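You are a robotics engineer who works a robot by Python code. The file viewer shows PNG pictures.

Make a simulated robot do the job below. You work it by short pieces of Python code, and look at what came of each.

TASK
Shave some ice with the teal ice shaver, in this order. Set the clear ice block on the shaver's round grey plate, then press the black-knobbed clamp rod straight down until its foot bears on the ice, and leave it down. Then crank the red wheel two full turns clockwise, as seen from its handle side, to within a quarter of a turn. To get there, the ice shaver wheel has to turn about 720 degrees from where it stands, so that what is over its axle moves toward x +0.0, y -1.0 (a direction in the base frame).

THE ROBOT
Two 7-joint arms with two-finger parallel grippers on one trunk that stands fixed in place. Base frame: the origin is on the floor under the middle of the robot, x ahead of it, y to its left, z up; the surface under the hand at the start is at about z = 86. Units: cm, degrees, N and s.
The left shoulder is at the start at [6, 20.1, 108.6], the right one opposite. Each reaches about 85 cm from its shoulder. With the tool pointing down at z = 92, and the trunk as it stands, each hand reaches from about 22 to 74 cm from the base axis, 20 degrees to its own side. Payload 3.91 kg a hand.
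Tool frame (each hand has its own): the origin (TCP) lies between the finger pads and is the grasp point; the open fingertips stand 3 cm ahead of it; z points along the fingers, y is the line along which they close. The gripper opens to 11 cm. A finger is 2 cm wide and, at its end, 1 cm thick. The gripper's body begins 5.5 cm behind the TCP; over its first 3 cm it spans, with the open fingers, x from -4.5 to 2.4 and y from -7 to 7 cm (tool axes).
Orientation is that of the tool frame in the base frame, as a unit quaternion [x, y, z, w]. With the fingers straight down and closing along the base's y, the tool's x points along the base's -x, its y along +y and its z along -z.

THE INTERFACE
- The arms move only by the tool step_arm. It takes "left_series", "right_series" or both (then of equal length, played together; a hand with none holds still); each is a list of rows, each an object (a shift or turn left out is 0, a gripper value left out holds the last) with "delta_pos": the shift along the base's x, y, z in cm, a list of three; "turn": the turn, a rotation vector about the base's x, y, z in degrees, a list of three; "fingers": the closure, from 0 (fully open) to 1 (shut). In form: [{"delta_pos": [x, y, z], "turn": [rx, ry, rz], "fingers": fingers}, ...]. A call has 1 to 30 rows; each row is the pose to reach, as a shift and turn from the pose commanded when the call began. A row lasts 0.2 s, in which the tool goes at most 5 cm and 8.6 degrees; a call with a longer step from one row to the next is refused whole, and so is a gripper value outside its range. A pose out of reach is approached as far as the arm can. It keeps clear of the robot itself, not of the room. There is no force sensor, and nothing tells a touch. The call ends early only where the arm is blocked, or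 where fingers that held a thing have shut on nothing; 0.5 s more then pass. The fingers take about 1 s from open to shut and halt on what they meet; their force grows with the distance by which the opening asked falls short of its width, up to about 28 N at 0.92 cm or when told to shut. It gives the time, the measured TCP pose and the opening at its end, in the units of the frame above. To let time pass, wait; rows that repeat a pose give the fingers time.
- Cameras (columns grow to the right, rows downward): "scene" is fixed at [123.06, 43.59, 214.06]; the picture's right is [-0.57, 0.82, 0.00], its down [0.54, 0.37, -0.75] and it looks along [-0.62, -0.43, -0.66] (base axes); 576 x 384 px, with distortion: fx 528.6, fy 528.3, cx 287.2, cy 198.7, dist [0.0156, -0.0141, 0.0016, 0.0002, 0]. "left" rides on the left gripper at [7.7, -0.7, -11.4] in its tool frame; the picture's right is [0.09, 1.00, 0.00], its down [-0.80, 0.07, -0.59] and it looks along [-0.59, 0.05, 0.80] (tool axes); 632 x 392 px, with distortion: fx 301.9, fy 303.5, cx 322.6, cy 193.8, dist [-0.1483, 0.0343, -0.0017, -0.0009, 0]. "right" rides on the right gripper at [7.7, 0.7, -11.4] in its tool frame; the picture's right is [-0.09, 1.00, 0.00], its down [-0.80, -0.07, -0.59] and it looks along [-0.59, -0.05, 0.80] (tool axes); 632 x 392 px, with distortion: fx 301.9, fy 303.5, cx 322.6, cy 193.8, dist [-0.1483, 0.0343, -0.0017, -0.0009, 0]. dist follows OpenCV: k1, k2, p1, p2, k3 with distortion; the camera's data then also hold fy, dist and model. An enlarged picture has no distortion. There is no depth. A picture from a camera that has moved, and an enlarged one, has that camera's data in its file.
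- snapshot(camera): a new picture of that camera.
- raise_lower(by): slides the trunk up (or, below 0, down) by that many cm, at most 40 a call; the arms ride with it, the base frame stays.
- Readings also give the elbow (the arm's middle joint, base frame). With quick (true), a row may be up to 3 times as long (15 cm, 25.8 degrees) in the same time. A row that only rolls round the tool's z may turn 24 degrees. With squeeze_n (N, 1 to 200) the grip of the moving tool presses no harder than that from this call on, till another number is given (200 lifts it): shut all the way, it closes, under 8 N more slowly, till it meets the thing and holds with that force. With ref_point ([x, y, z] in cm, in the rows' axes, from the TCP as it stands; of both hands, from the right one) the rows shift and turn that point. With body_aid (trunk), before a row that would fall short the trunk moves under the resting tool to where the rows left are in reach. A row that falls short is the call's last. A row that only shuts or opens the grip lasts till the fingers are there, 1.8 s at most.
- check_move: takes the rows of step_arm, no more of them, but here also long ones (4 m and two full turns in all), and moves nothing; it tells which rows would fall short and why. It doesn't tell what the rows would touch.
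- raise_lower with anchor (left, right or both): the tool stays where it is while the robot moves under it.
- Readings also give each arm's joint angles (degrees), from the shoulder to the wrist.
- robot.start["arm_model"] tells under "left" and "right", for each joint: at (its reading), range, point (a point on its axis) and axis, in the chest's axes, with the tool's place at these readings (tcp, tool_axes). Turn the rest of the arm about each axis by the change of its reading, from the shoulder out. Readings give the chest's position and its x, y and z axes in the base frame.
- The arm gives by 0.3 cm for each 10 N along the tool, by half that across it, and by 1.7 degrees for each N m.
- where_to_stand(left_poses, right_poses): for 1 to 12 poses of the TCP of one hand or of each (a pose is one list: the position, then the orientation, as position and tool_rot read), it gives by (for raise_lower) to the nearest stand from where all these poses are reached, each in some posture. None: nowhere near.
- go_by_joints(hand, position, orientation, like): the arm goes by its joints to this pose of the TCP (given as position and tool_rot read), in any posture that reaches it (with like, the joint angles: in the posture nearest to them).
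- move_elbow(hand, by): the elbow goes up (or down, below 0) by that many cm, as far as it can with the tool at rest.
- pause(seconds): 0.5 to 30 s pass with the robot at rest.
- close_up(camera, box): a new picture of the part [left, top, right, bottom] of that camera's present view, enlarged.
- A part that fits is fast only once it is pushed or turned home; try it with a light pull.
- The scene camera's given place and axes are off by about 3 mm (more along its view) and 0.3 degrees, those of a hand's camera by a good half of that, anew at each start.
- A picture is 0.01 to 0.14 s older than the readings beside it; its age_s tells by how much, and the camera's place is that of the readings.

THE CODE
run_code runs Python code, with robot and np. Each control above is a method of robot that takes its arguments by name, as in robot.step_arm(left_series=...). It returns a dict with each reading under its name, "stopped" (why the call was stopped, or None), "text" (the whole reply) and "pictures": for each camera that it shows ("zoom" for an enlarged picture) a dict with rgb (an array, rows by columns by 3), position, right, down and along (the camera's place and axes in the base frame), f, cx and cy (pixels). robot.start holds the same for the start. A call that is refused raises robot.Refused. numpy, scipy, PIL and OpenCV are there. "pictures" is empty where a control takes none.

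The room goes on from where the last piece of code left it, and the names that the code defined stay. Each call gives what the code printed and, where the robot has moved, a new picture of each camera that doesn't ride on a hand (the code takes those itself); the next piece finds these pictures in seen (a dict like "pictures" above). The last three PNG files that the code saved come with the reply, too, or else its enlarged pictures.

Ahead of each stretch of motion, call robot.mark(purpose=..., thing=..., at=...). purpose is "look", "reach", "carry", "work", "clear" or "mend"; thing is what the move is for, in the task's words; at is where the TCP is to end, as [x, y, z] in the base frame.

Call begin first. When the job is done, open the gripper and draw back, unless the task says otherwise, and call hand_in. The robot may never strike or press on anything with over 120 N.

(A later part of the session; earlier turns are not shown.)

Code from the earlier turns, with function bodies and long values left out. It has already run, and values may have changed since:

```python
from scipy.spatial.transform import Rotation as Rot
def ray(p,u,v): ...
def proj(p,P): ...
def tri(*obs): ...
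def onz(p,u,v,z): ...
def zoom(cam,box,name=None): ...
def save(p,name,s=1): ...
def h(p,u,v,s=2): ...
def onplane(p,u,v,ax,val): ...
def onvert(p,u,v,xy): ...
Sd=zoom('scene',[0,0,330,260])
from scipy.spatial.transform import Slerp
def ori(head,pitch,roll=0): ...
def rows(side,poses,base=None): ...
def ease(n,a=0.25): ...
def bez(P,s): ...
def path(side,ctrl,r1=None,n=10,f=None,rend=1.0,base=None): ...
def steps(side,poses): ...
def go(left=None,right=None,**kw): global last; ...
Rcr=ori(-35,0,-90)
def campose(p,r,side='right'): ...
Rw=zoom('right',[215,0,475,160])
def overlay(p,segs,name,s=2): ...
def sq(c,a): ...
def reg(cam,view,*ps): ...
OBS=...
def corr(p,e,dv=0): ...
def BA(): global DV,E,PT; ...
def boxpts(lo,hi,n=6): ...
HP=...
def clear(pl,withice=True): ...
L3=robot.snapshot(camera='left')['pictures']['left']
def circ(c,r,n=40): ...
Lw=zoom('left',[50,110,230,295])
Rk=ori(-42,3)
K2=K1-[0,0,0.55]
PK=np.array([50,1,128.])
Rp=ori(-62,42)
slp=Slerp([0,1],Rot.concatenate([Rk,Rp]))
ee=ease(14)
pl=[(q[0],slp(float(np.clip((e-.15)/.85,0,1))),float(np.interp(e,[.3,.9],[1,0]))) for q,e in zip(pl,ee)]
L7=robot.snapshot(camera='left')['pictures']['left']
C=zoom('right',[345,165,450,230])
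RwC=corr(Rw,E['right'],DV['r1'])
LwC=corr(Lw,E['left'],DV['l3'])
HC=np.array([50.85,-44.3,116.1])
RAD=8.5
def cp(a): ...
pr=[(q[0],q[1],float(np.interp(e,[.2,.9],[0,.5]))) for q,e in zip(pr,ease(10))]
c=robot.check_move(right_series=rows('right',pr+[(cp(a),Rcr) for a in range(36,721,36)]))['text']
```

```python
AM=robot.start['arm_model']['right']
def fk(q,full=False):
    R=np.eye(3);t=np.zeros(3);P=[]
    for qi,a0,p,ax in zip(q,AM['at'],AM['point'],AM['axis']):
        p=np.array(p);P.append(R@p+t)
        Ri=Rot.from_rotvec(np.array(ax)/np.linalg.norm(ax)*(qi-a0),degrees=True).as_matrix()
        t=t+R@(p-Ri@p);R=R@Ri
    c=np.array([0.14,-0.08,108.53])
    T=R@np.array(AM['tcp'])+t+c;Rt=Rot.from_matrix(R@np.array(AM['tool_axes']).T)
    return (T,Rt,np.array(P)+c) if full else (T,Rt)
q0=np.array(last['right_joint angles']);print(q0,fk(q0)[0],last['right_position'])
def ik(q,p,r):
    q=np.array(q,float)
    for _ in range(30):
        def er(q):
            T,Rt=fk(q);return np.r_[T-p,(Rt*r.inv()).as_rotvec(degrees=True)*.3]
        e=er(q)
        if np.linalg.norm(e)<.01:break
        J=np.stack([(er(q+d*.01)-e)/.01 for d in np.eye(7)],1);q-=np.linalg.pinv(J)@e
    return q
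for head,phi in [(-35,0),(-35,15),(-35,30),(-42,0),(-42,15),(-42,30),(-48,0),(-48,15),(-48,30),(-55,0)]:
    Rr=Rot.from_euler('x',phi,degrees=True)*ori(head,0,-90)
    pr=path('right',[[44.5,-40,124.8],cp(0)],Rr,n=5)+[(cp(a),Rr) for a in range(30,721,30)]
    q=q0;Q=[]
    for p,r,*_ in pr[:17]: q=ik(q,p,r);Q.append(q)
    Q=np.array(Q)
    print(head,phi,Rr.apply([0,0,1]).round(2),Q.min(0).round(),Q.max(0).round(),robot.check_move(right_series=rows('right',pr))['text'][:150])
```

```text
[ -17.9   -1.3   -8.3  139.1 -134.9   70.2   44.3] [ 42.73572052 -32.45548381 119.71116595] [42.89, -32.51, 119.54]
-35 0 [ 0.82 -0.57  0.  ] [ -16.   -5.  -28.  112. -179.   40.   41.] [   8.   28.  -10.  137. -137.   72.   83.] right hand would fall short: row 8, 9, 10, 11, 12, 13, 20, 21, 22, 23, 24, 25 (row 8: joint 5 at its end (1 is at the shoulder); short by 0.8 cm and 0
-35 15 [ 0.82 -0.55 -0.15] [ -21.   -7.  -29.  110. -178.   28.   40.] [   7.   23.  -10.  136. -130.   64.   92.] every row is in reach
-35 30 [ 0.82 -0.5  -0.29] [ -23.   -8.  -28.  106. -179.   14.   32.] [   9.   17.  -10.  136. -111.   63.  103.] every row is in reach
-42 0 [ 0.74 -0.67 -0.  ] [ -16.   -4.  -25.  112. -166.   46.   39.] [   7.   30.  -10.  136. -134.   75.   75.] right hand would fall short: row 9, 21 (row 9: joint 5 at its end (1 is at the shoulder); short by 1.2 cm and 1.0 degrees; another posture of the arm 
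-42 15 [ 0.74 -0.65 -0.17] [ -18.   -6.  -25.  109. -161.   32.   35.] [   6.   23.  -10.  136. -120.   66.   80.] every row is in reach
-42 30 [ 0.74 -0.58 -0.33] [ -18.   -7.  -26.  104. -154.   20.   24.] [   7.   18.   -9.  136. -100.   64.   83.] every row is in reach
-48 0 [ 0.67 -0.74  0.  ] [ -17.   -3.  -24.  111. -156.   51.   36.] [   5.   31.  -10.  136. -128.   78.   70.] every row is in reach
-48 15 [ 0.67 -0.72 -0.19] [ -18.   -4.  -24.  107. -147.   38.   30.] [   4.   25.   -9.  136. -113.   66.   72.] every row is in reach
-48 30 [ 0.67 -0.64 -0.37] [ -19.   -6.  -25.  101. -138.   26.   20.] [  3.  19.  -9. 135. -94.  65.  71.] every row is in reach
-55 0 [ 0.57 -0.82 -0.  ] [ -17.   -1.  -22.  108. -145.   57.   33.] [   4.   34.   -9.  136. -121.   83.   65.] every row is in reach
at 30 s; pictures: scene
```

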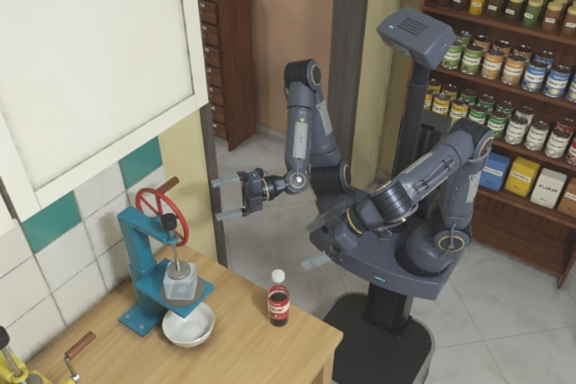

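```python
Rh=Rot.from_euler('x',15,degrees=True)*ori(-48,0,-90); zh=Rh.apply([0,0,1])
HC=np.array([51.25,-44.3,116.1])
pr=path('right',[cp(0)-8*zh,cp(0)],Rh,n=10,rend=0.7)
pr=[(q[0],q[1],float(np.interp(e,[.2,.9],[0,.5]))) for q,e in zip(pr,ease(10))]
Hd=np.array([[x,-44.28,124.63] for x in np.linspace(48.3,55,15)])
for p,r,f in pr:
    g=11*(1-f)/2
    W=p+r.apply(np.vstack([boxpts([-1.1,g,-5.5],[1.1,g+1.3,3]),boxpts([-1.1,-g-1.3,-5.5],[1.1,-g,3]),HP[216:]]))
    print(p.round(1),round(np.linalg.norm(W[:,None]-Hd[None],axis=2).min()-1.1,1),round(W[:,0].max(),1),round(W[:,1].min(),1))
c=robot.check_move(right_series=rows('right',pr+[(cp(a),Rh) for a in range(36,721,36)]))['text'];print(steps('right',pr),c)
assert 'every row' in c
robot.mark(purpose='reach',thing='handle of the red wheel',at=cp(0).round(1).tolist())
go(right=pr+[(cp(0),Rh,1.0)],squeeze_n=18)
R2=robot.snapshot(camera='right')['pictures']['right']; save(R2,'a.png',2)
save(zoom('scene',[105,130,285,310]),'b.png',2)
```

```text
[ 43.2 -32.9 119.9] 8.2 46.3 -36.0
[ 43.7 -33.9 121. ] 7.0 46.8 -37.0
[ 44.5 -35.3 122.1] 5.5 47.5 -38.7
[ 45.3 -36.7 123.1] 4.1 48.3 -40.4
[ 46.3 -38.2 124. ] 2.9 49.3 -42.1
[ 47.4 -39.7 124.5] 2.0 50.3 -43.7
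[ 48.6 -41.2 124.8] 1.7 51.4 -45.3
[ 49.8 -42.7 124.9] 1.6 52.6 -46.6
[ 50.8 -43.9 124.7] 1.6 53.7 -47.8
[ 51.2 -44.3 124.6] 1.6 54.1 -48.2
(np.float64(1.943623228109003), np.float64(3.438717051407305)) every row is in reach
right pos [51.06, -44.25, 124.45] err [-0.19  0.05 -0.15] rot err [-0.  -0.   0.1] gap 2.16 j [-10.5, 4.0, -14.8, 108.2, -115.3, 49.4, 30.3] elbow [8.44, -31.53, 140.27]
t 34.4 stopped None chest [0.15, -0.05, 108.46]
at 34 s; pictures: scene, a.png, b.png
```

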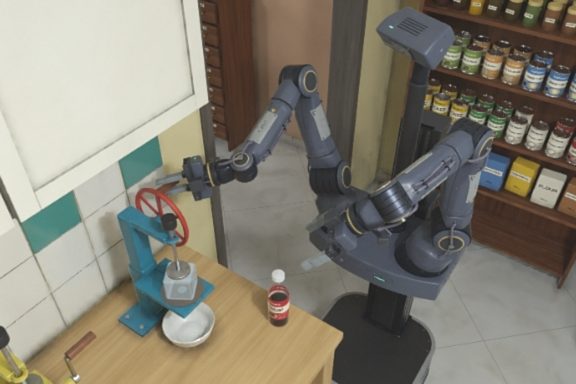

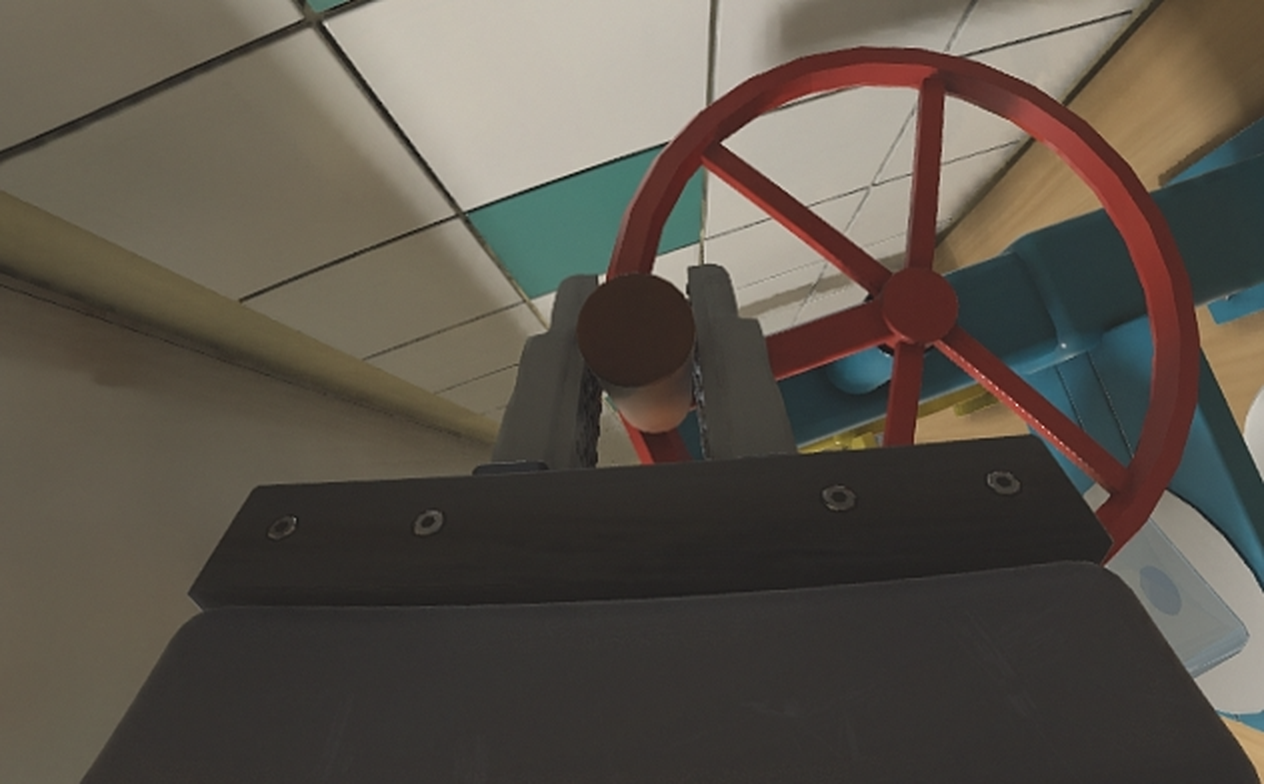

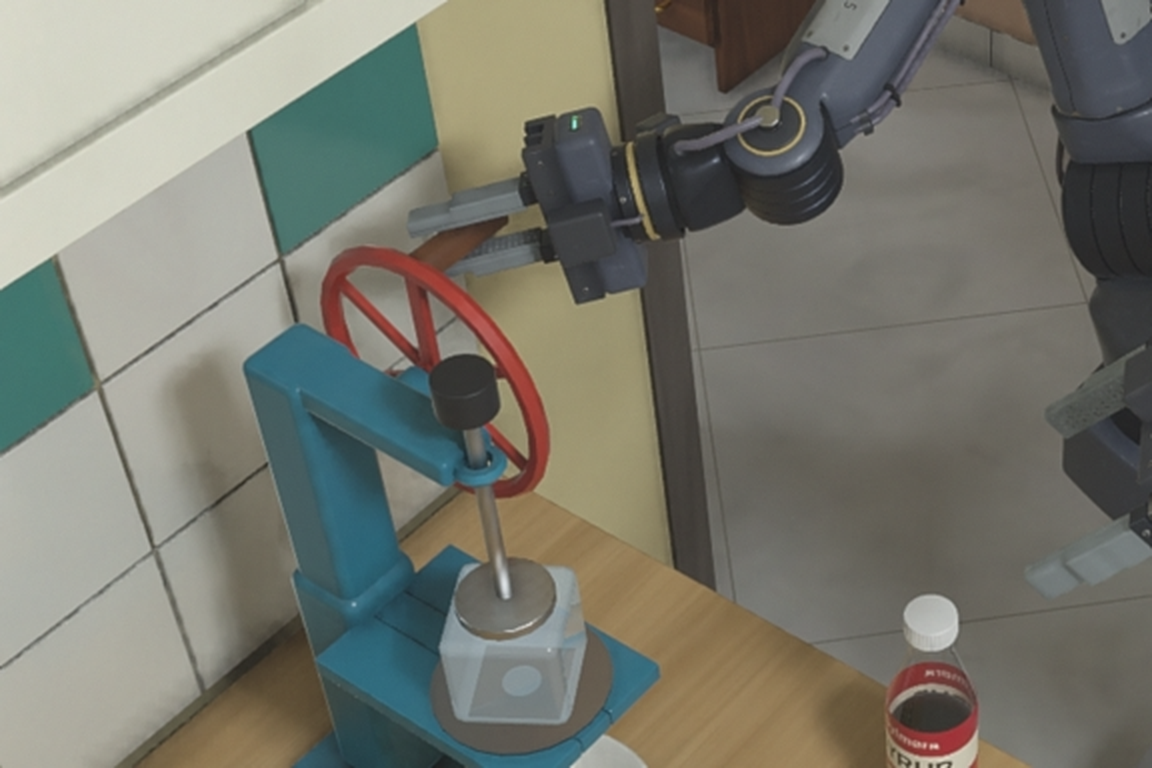

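```python
R2C=corr(R2,E['right'])
print('tip',onplane(*h(R2C,637,330),0,48.3),'hub',onplane(*h(R2C,921,305),0,55.15))
HC=np.array([51.25,-44.3,116.15])
def crank(a0,a1,n): return [(cp(a0+(a1-a0)*e),Rh) for e in ease(n,min(.25,2.5/n))]
robot.mark(purpose='work',thing='red wheel: crank two turns clockwise',at=cp(720).round(1).tolist())
go(right=crank(0,120,10))
R3=robot.snapshot(camera='right')['pictures']['right']; save(R3,'a.png',2)
save(zoom('scene',[105,130,285,310]),'b.png',2)
```

```text
tip [ 48.3  -44.27 124.56] hub [ 55.15 -44.27 116.04]
right pos [51.02, -52.46, 112.11] err [-0.23 -0.8   0.21] rot err [-0.1  0.  -0.2] gap 2.15 j [6.1, 17.2, -20.7, 111.7, -147.2, 44.9, 66.8] elbow [16.17, -32.27, 138.54]
t 36.9 stopped None chest [0.11, -0.3, 108.5]
at 37 s; pictures: scene, a.png, b.png
```

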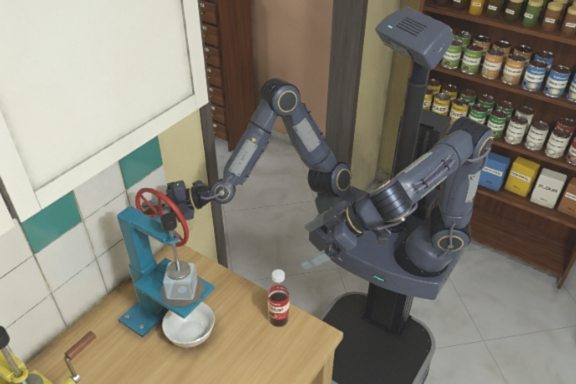

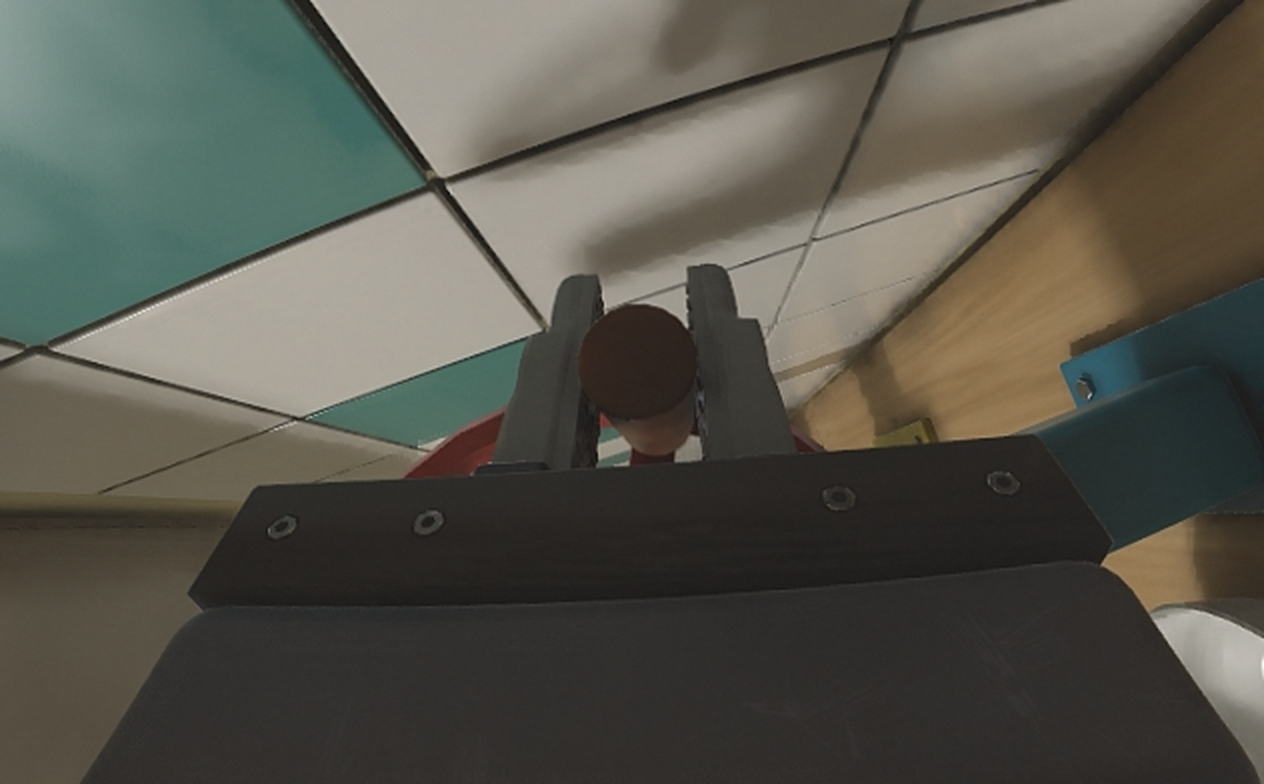

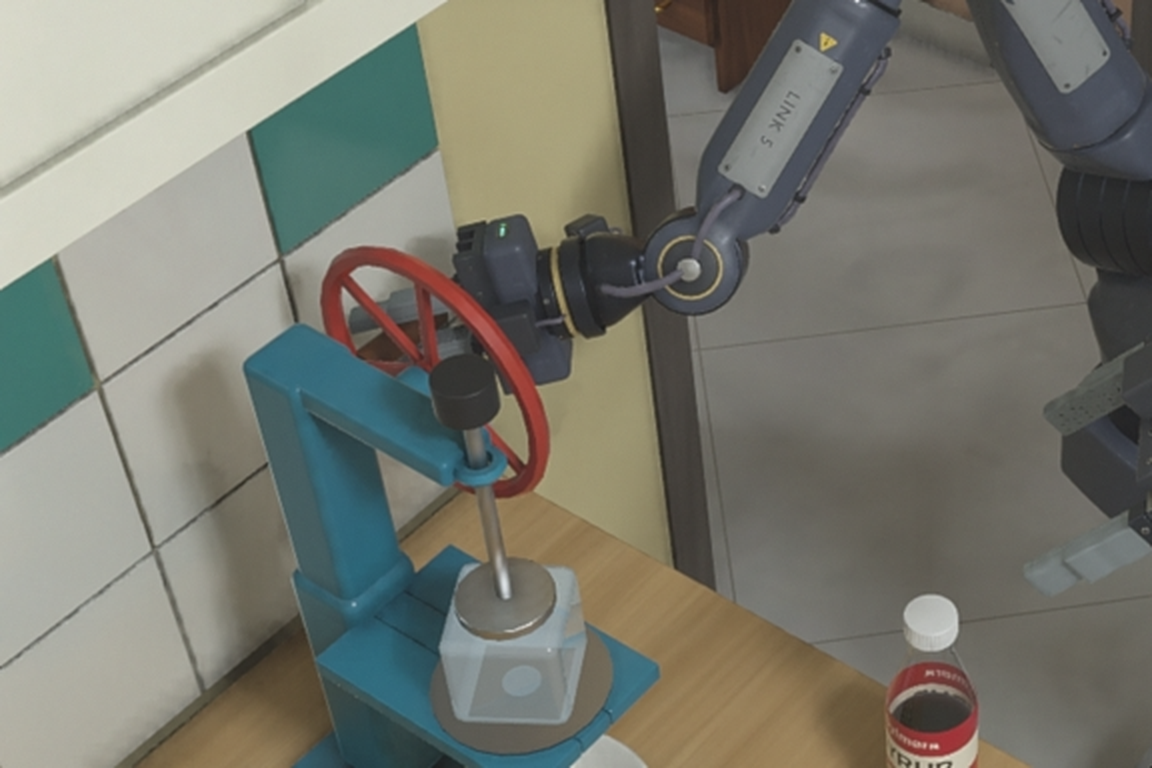

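```python
def hang(p,u,v):
    X=onplane(*h(corr(p,E['right']),u,v),0,48.3);return X,round(np.degrees(np.arctan2(-(X[1]+44.28),X[2]-116.1))%360,1),round(np.hypot(X[1]+44.28,X[2]-116.1),2)
print(hang(R3,638,362))
robot.mark(purpose='work',thing='red wheel: crank two turns clockwise',at=cp(720).round(1).tolist())
go(right=crank(120,300,14))
R4=robot.snapshot(camera='right')['pictures']['right']; save(R4,'a.png',2)
save(zoom('scene',[105,150,305,350]),'b.png',2)
```

```text
(array([ 48.3 , -51.93, 112.54]), np.float64(115.0), np.float64(8.44))
right pos [51.05, -36.04, 120.3] err [-0.2  0.9 -0.1] rot err [ 0.4 -0.1  0.7] gap 2.16 j [-16.6, 9.7, -10.3, 115.4, -114.4, 62.3, 39.8] elbow [11.57, -30.09, 140.45]
t 40.2 stopped None chest [0.17, 0.23, 108.59]
at 40 s; pictures: scene, a.png, b.png
```

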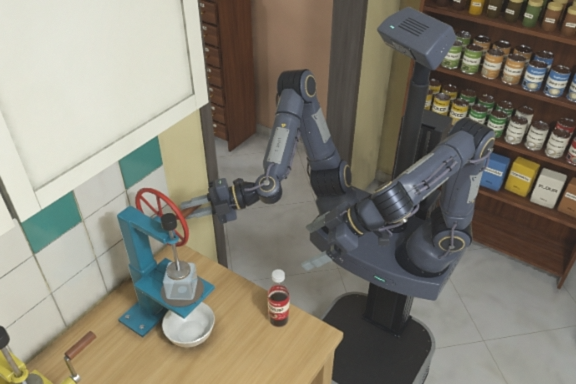

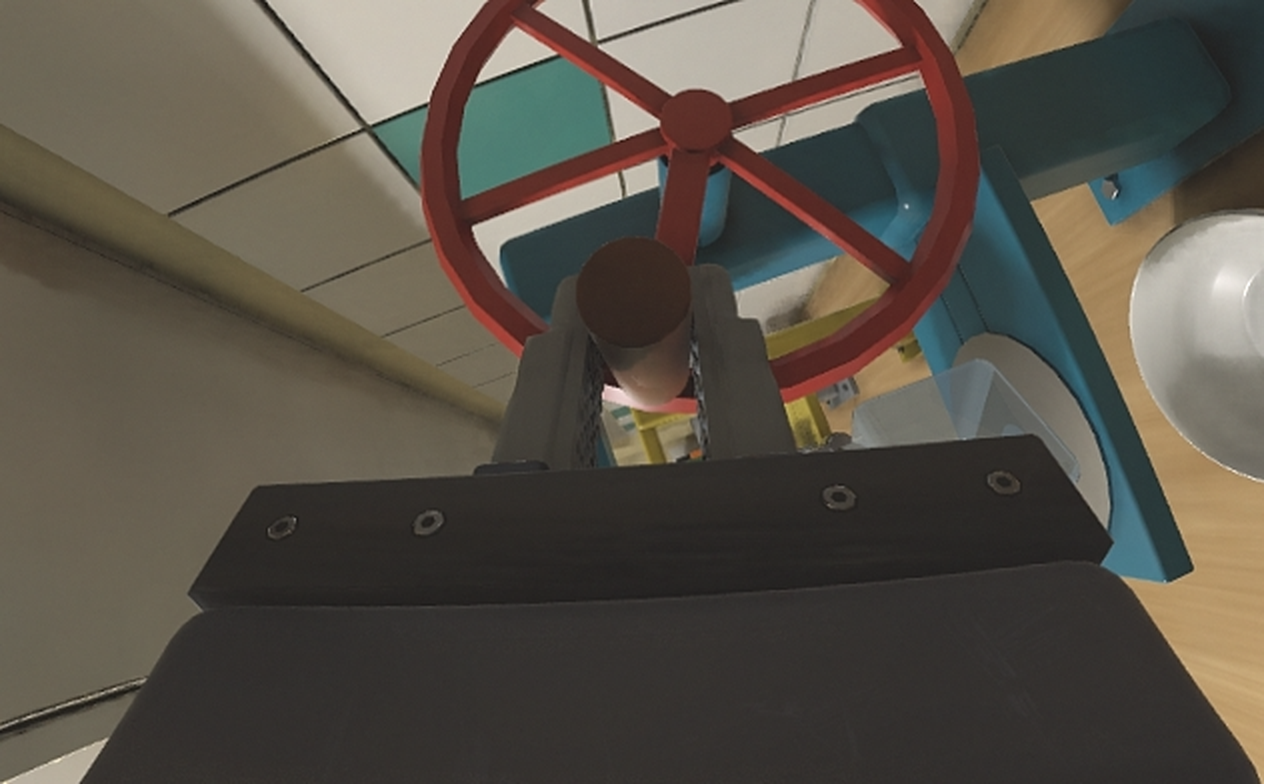

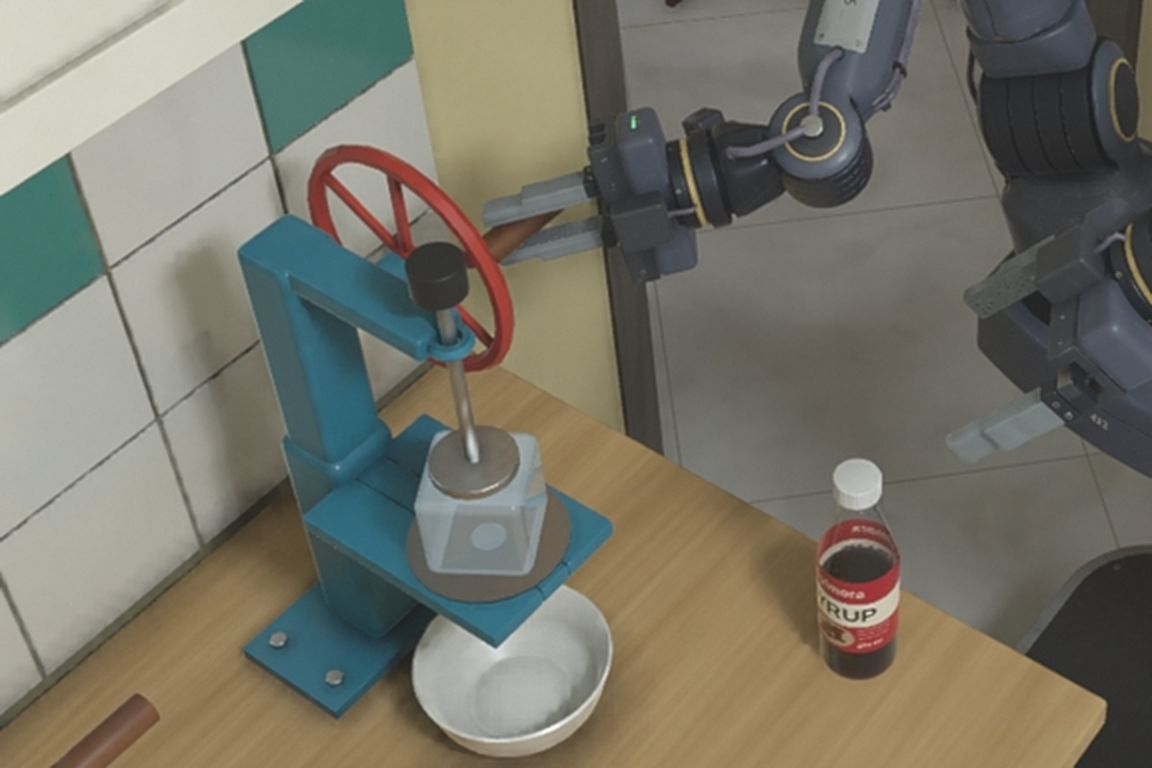

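```python
print(hang(R4,634,293))
pr=crank(300,723,30)
c=robot.check_move(right_series=rows('right',pr))['text'];print(steps('right',pr),c)
assert 'every row' in c
robot.mark(purpose='work',thing='red wheel: crank two turns clockwise',at=cp(723).round(1).tolist())
go(right=pr)
R5=robot.snapshot(camera='right')['pictures']['right']; save(R5,'a.png',2)
save(zoom('scene',[105,150,305,350]),'b.png',2)
```

```text
(array([ 48.3 , -36.7 , 120.27]), np.float64(298.8), np.float64(8.65))
(np.float64(2.2161270245400257), np.float64(0.0)) every row is in reach
right pos [51.01, -44.19, 124.56] err [-0.24  0.55 -0.08] rot err [ 0.4 -0.1  0.2] gap 2.17 j [-11.0, 3.9, -15.5, 108.3, -115.0, 49.0, 30.4] elbow [8.28, -31.49, 140.21]
t 46.7 stopped None chest [0.09, 0.11, 108.6]
at 47 s; pictures: scene, a.png, b.png
```

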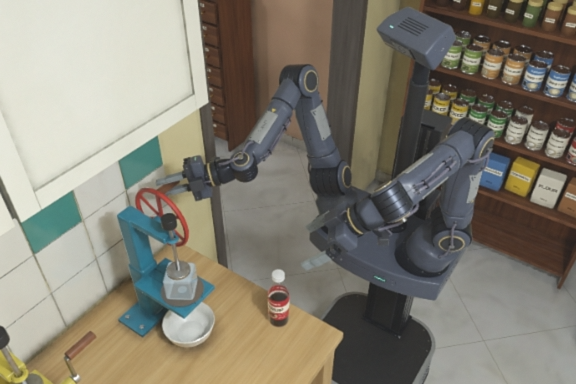

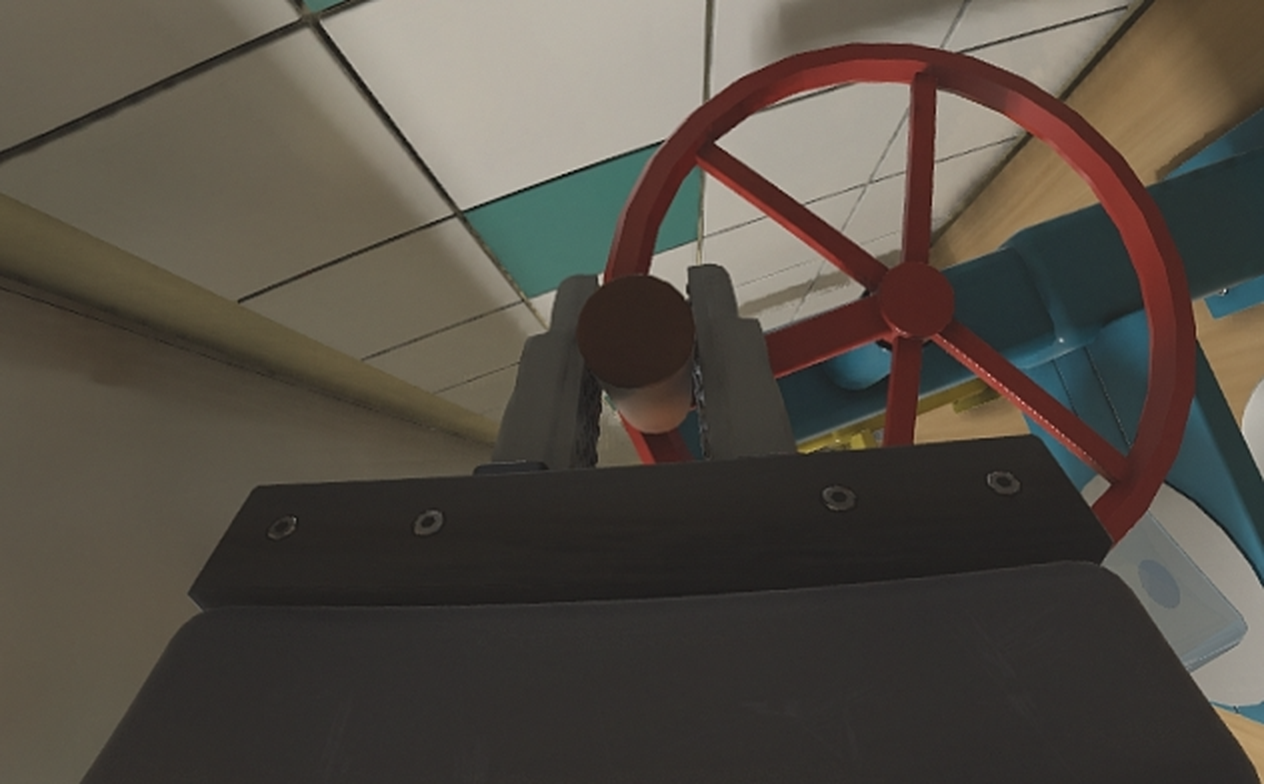

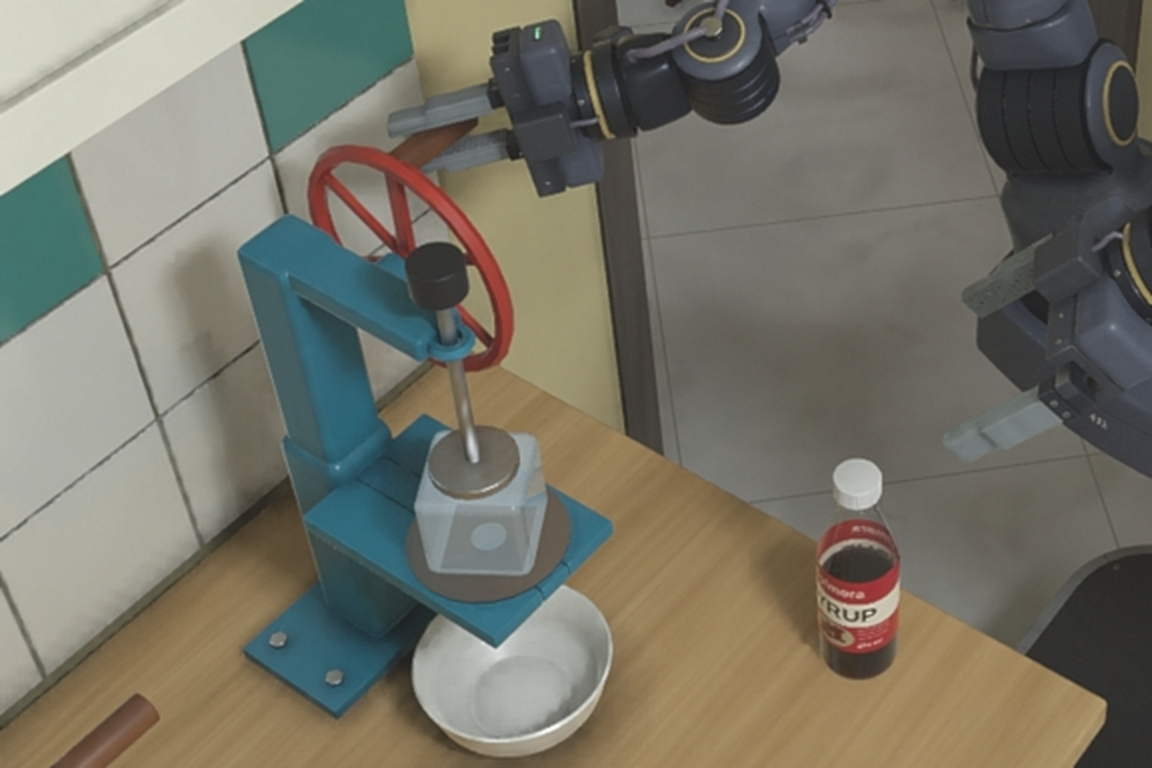

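```python
print(hang(R5,636,331))
END=cp(723)-13*zh
robot.mark(purpose='clear',thing='handle of the red wheel',at=END.round(1).tolist())
go(right=[(cp(723),Rh,0.5)]+path('right',[END],Rh,n=7,f=(0.5,0.0)),squeeze_n=200)
R6=robot.snapshot(camera='right')['pictures']['right']; save(R6,'a.png',2)
Sf3=zoom('scene',[105,175,255,315]); save(Sf3,'b.png',2)
save(zoom('left',[240,40,380,150]),'c.png',2)
```

```text
(array([ 48.3 , -44.04, 124.67]), np.float64(358.4), np.float64(8.57))
right pos [42.3, -35.44, 127.2] err [-0.25 -0.03  0.06] rot err [ 0.2 -0.1  0.1] gap 11.0 j [-21.1, -9.0, -2.9, 121.4, -103.6, 69.7, 22.4] elbow [1.11, -33.38, 139.34]
t 49.8 stopped None chest [0.05, -0.15, 108.66]
at 50 s; pictures: scene, a.png, b.png, c.png
```

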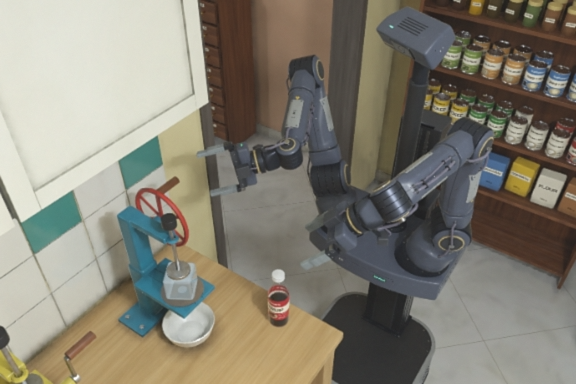

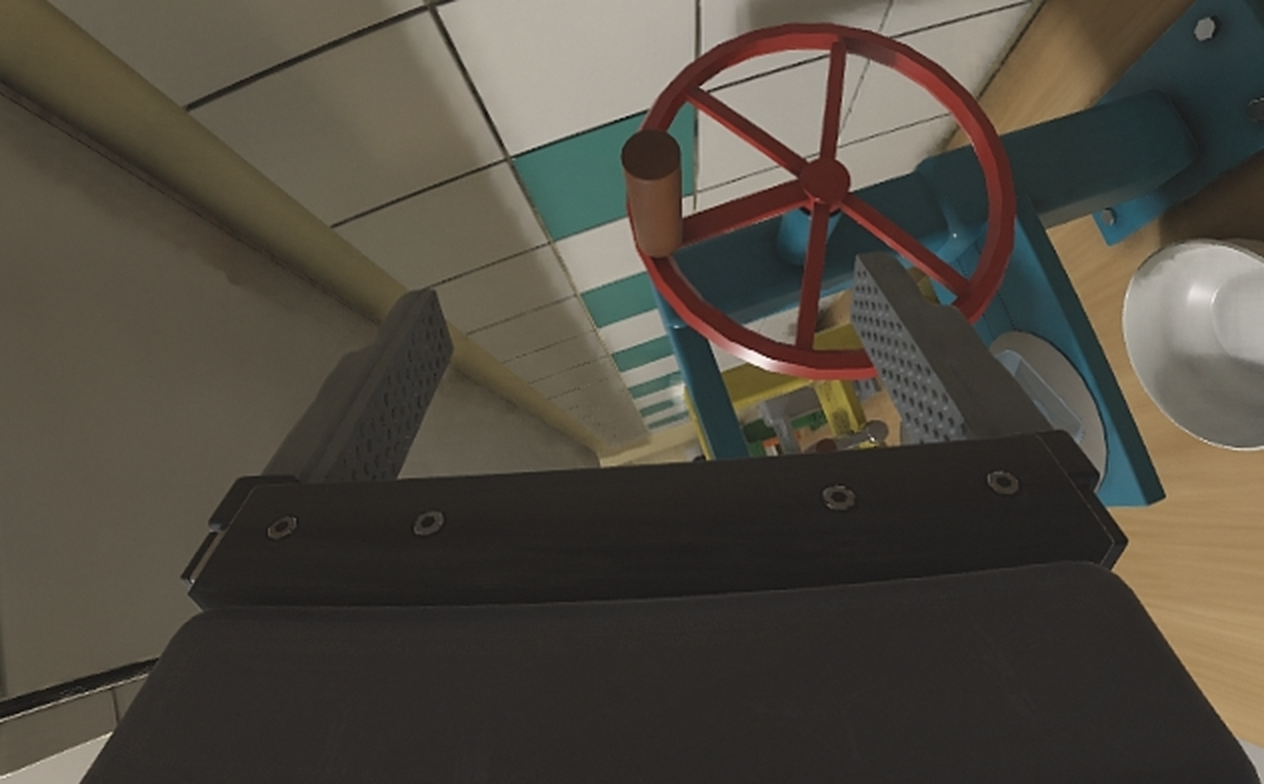

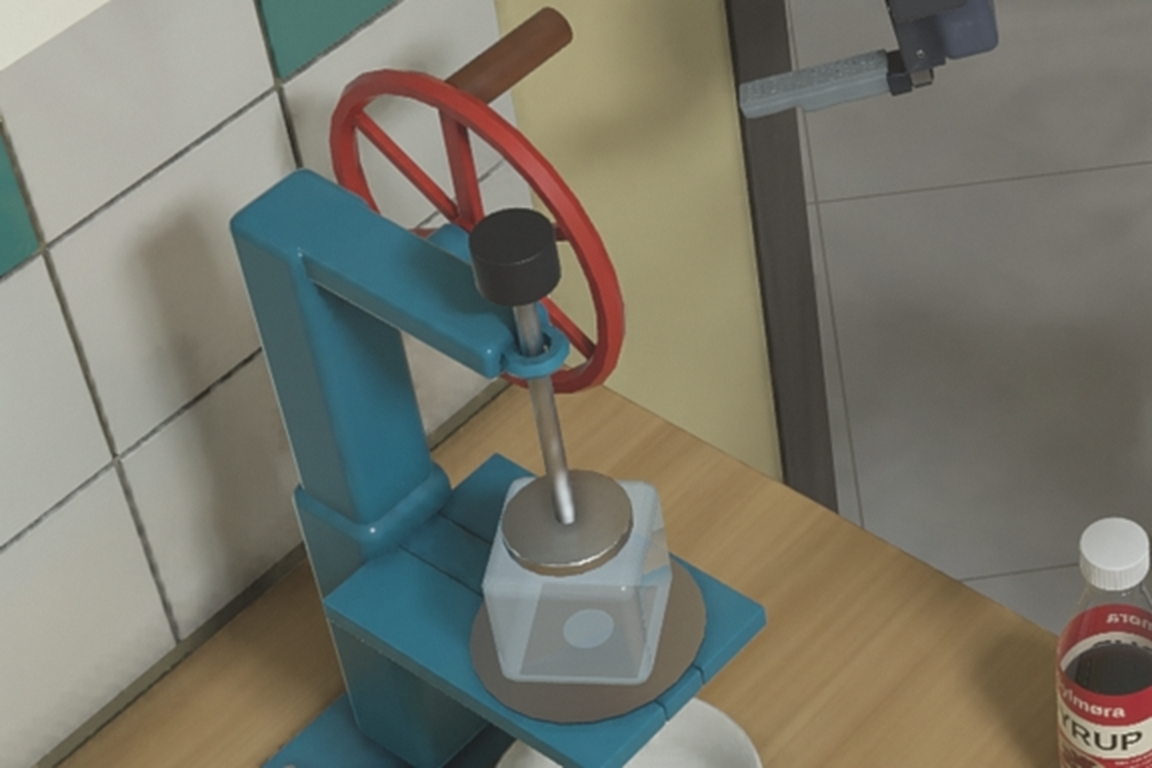

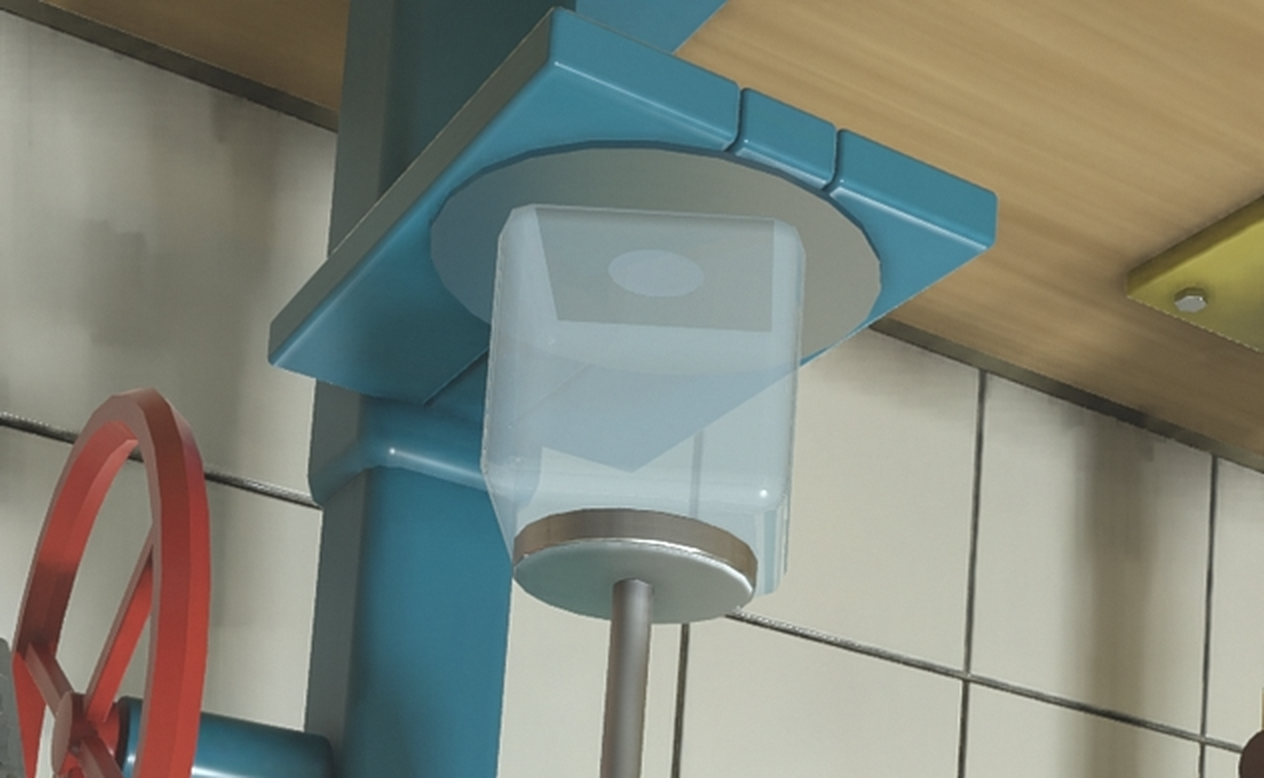

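Request:
hand_in()

```text
Handed in.
```

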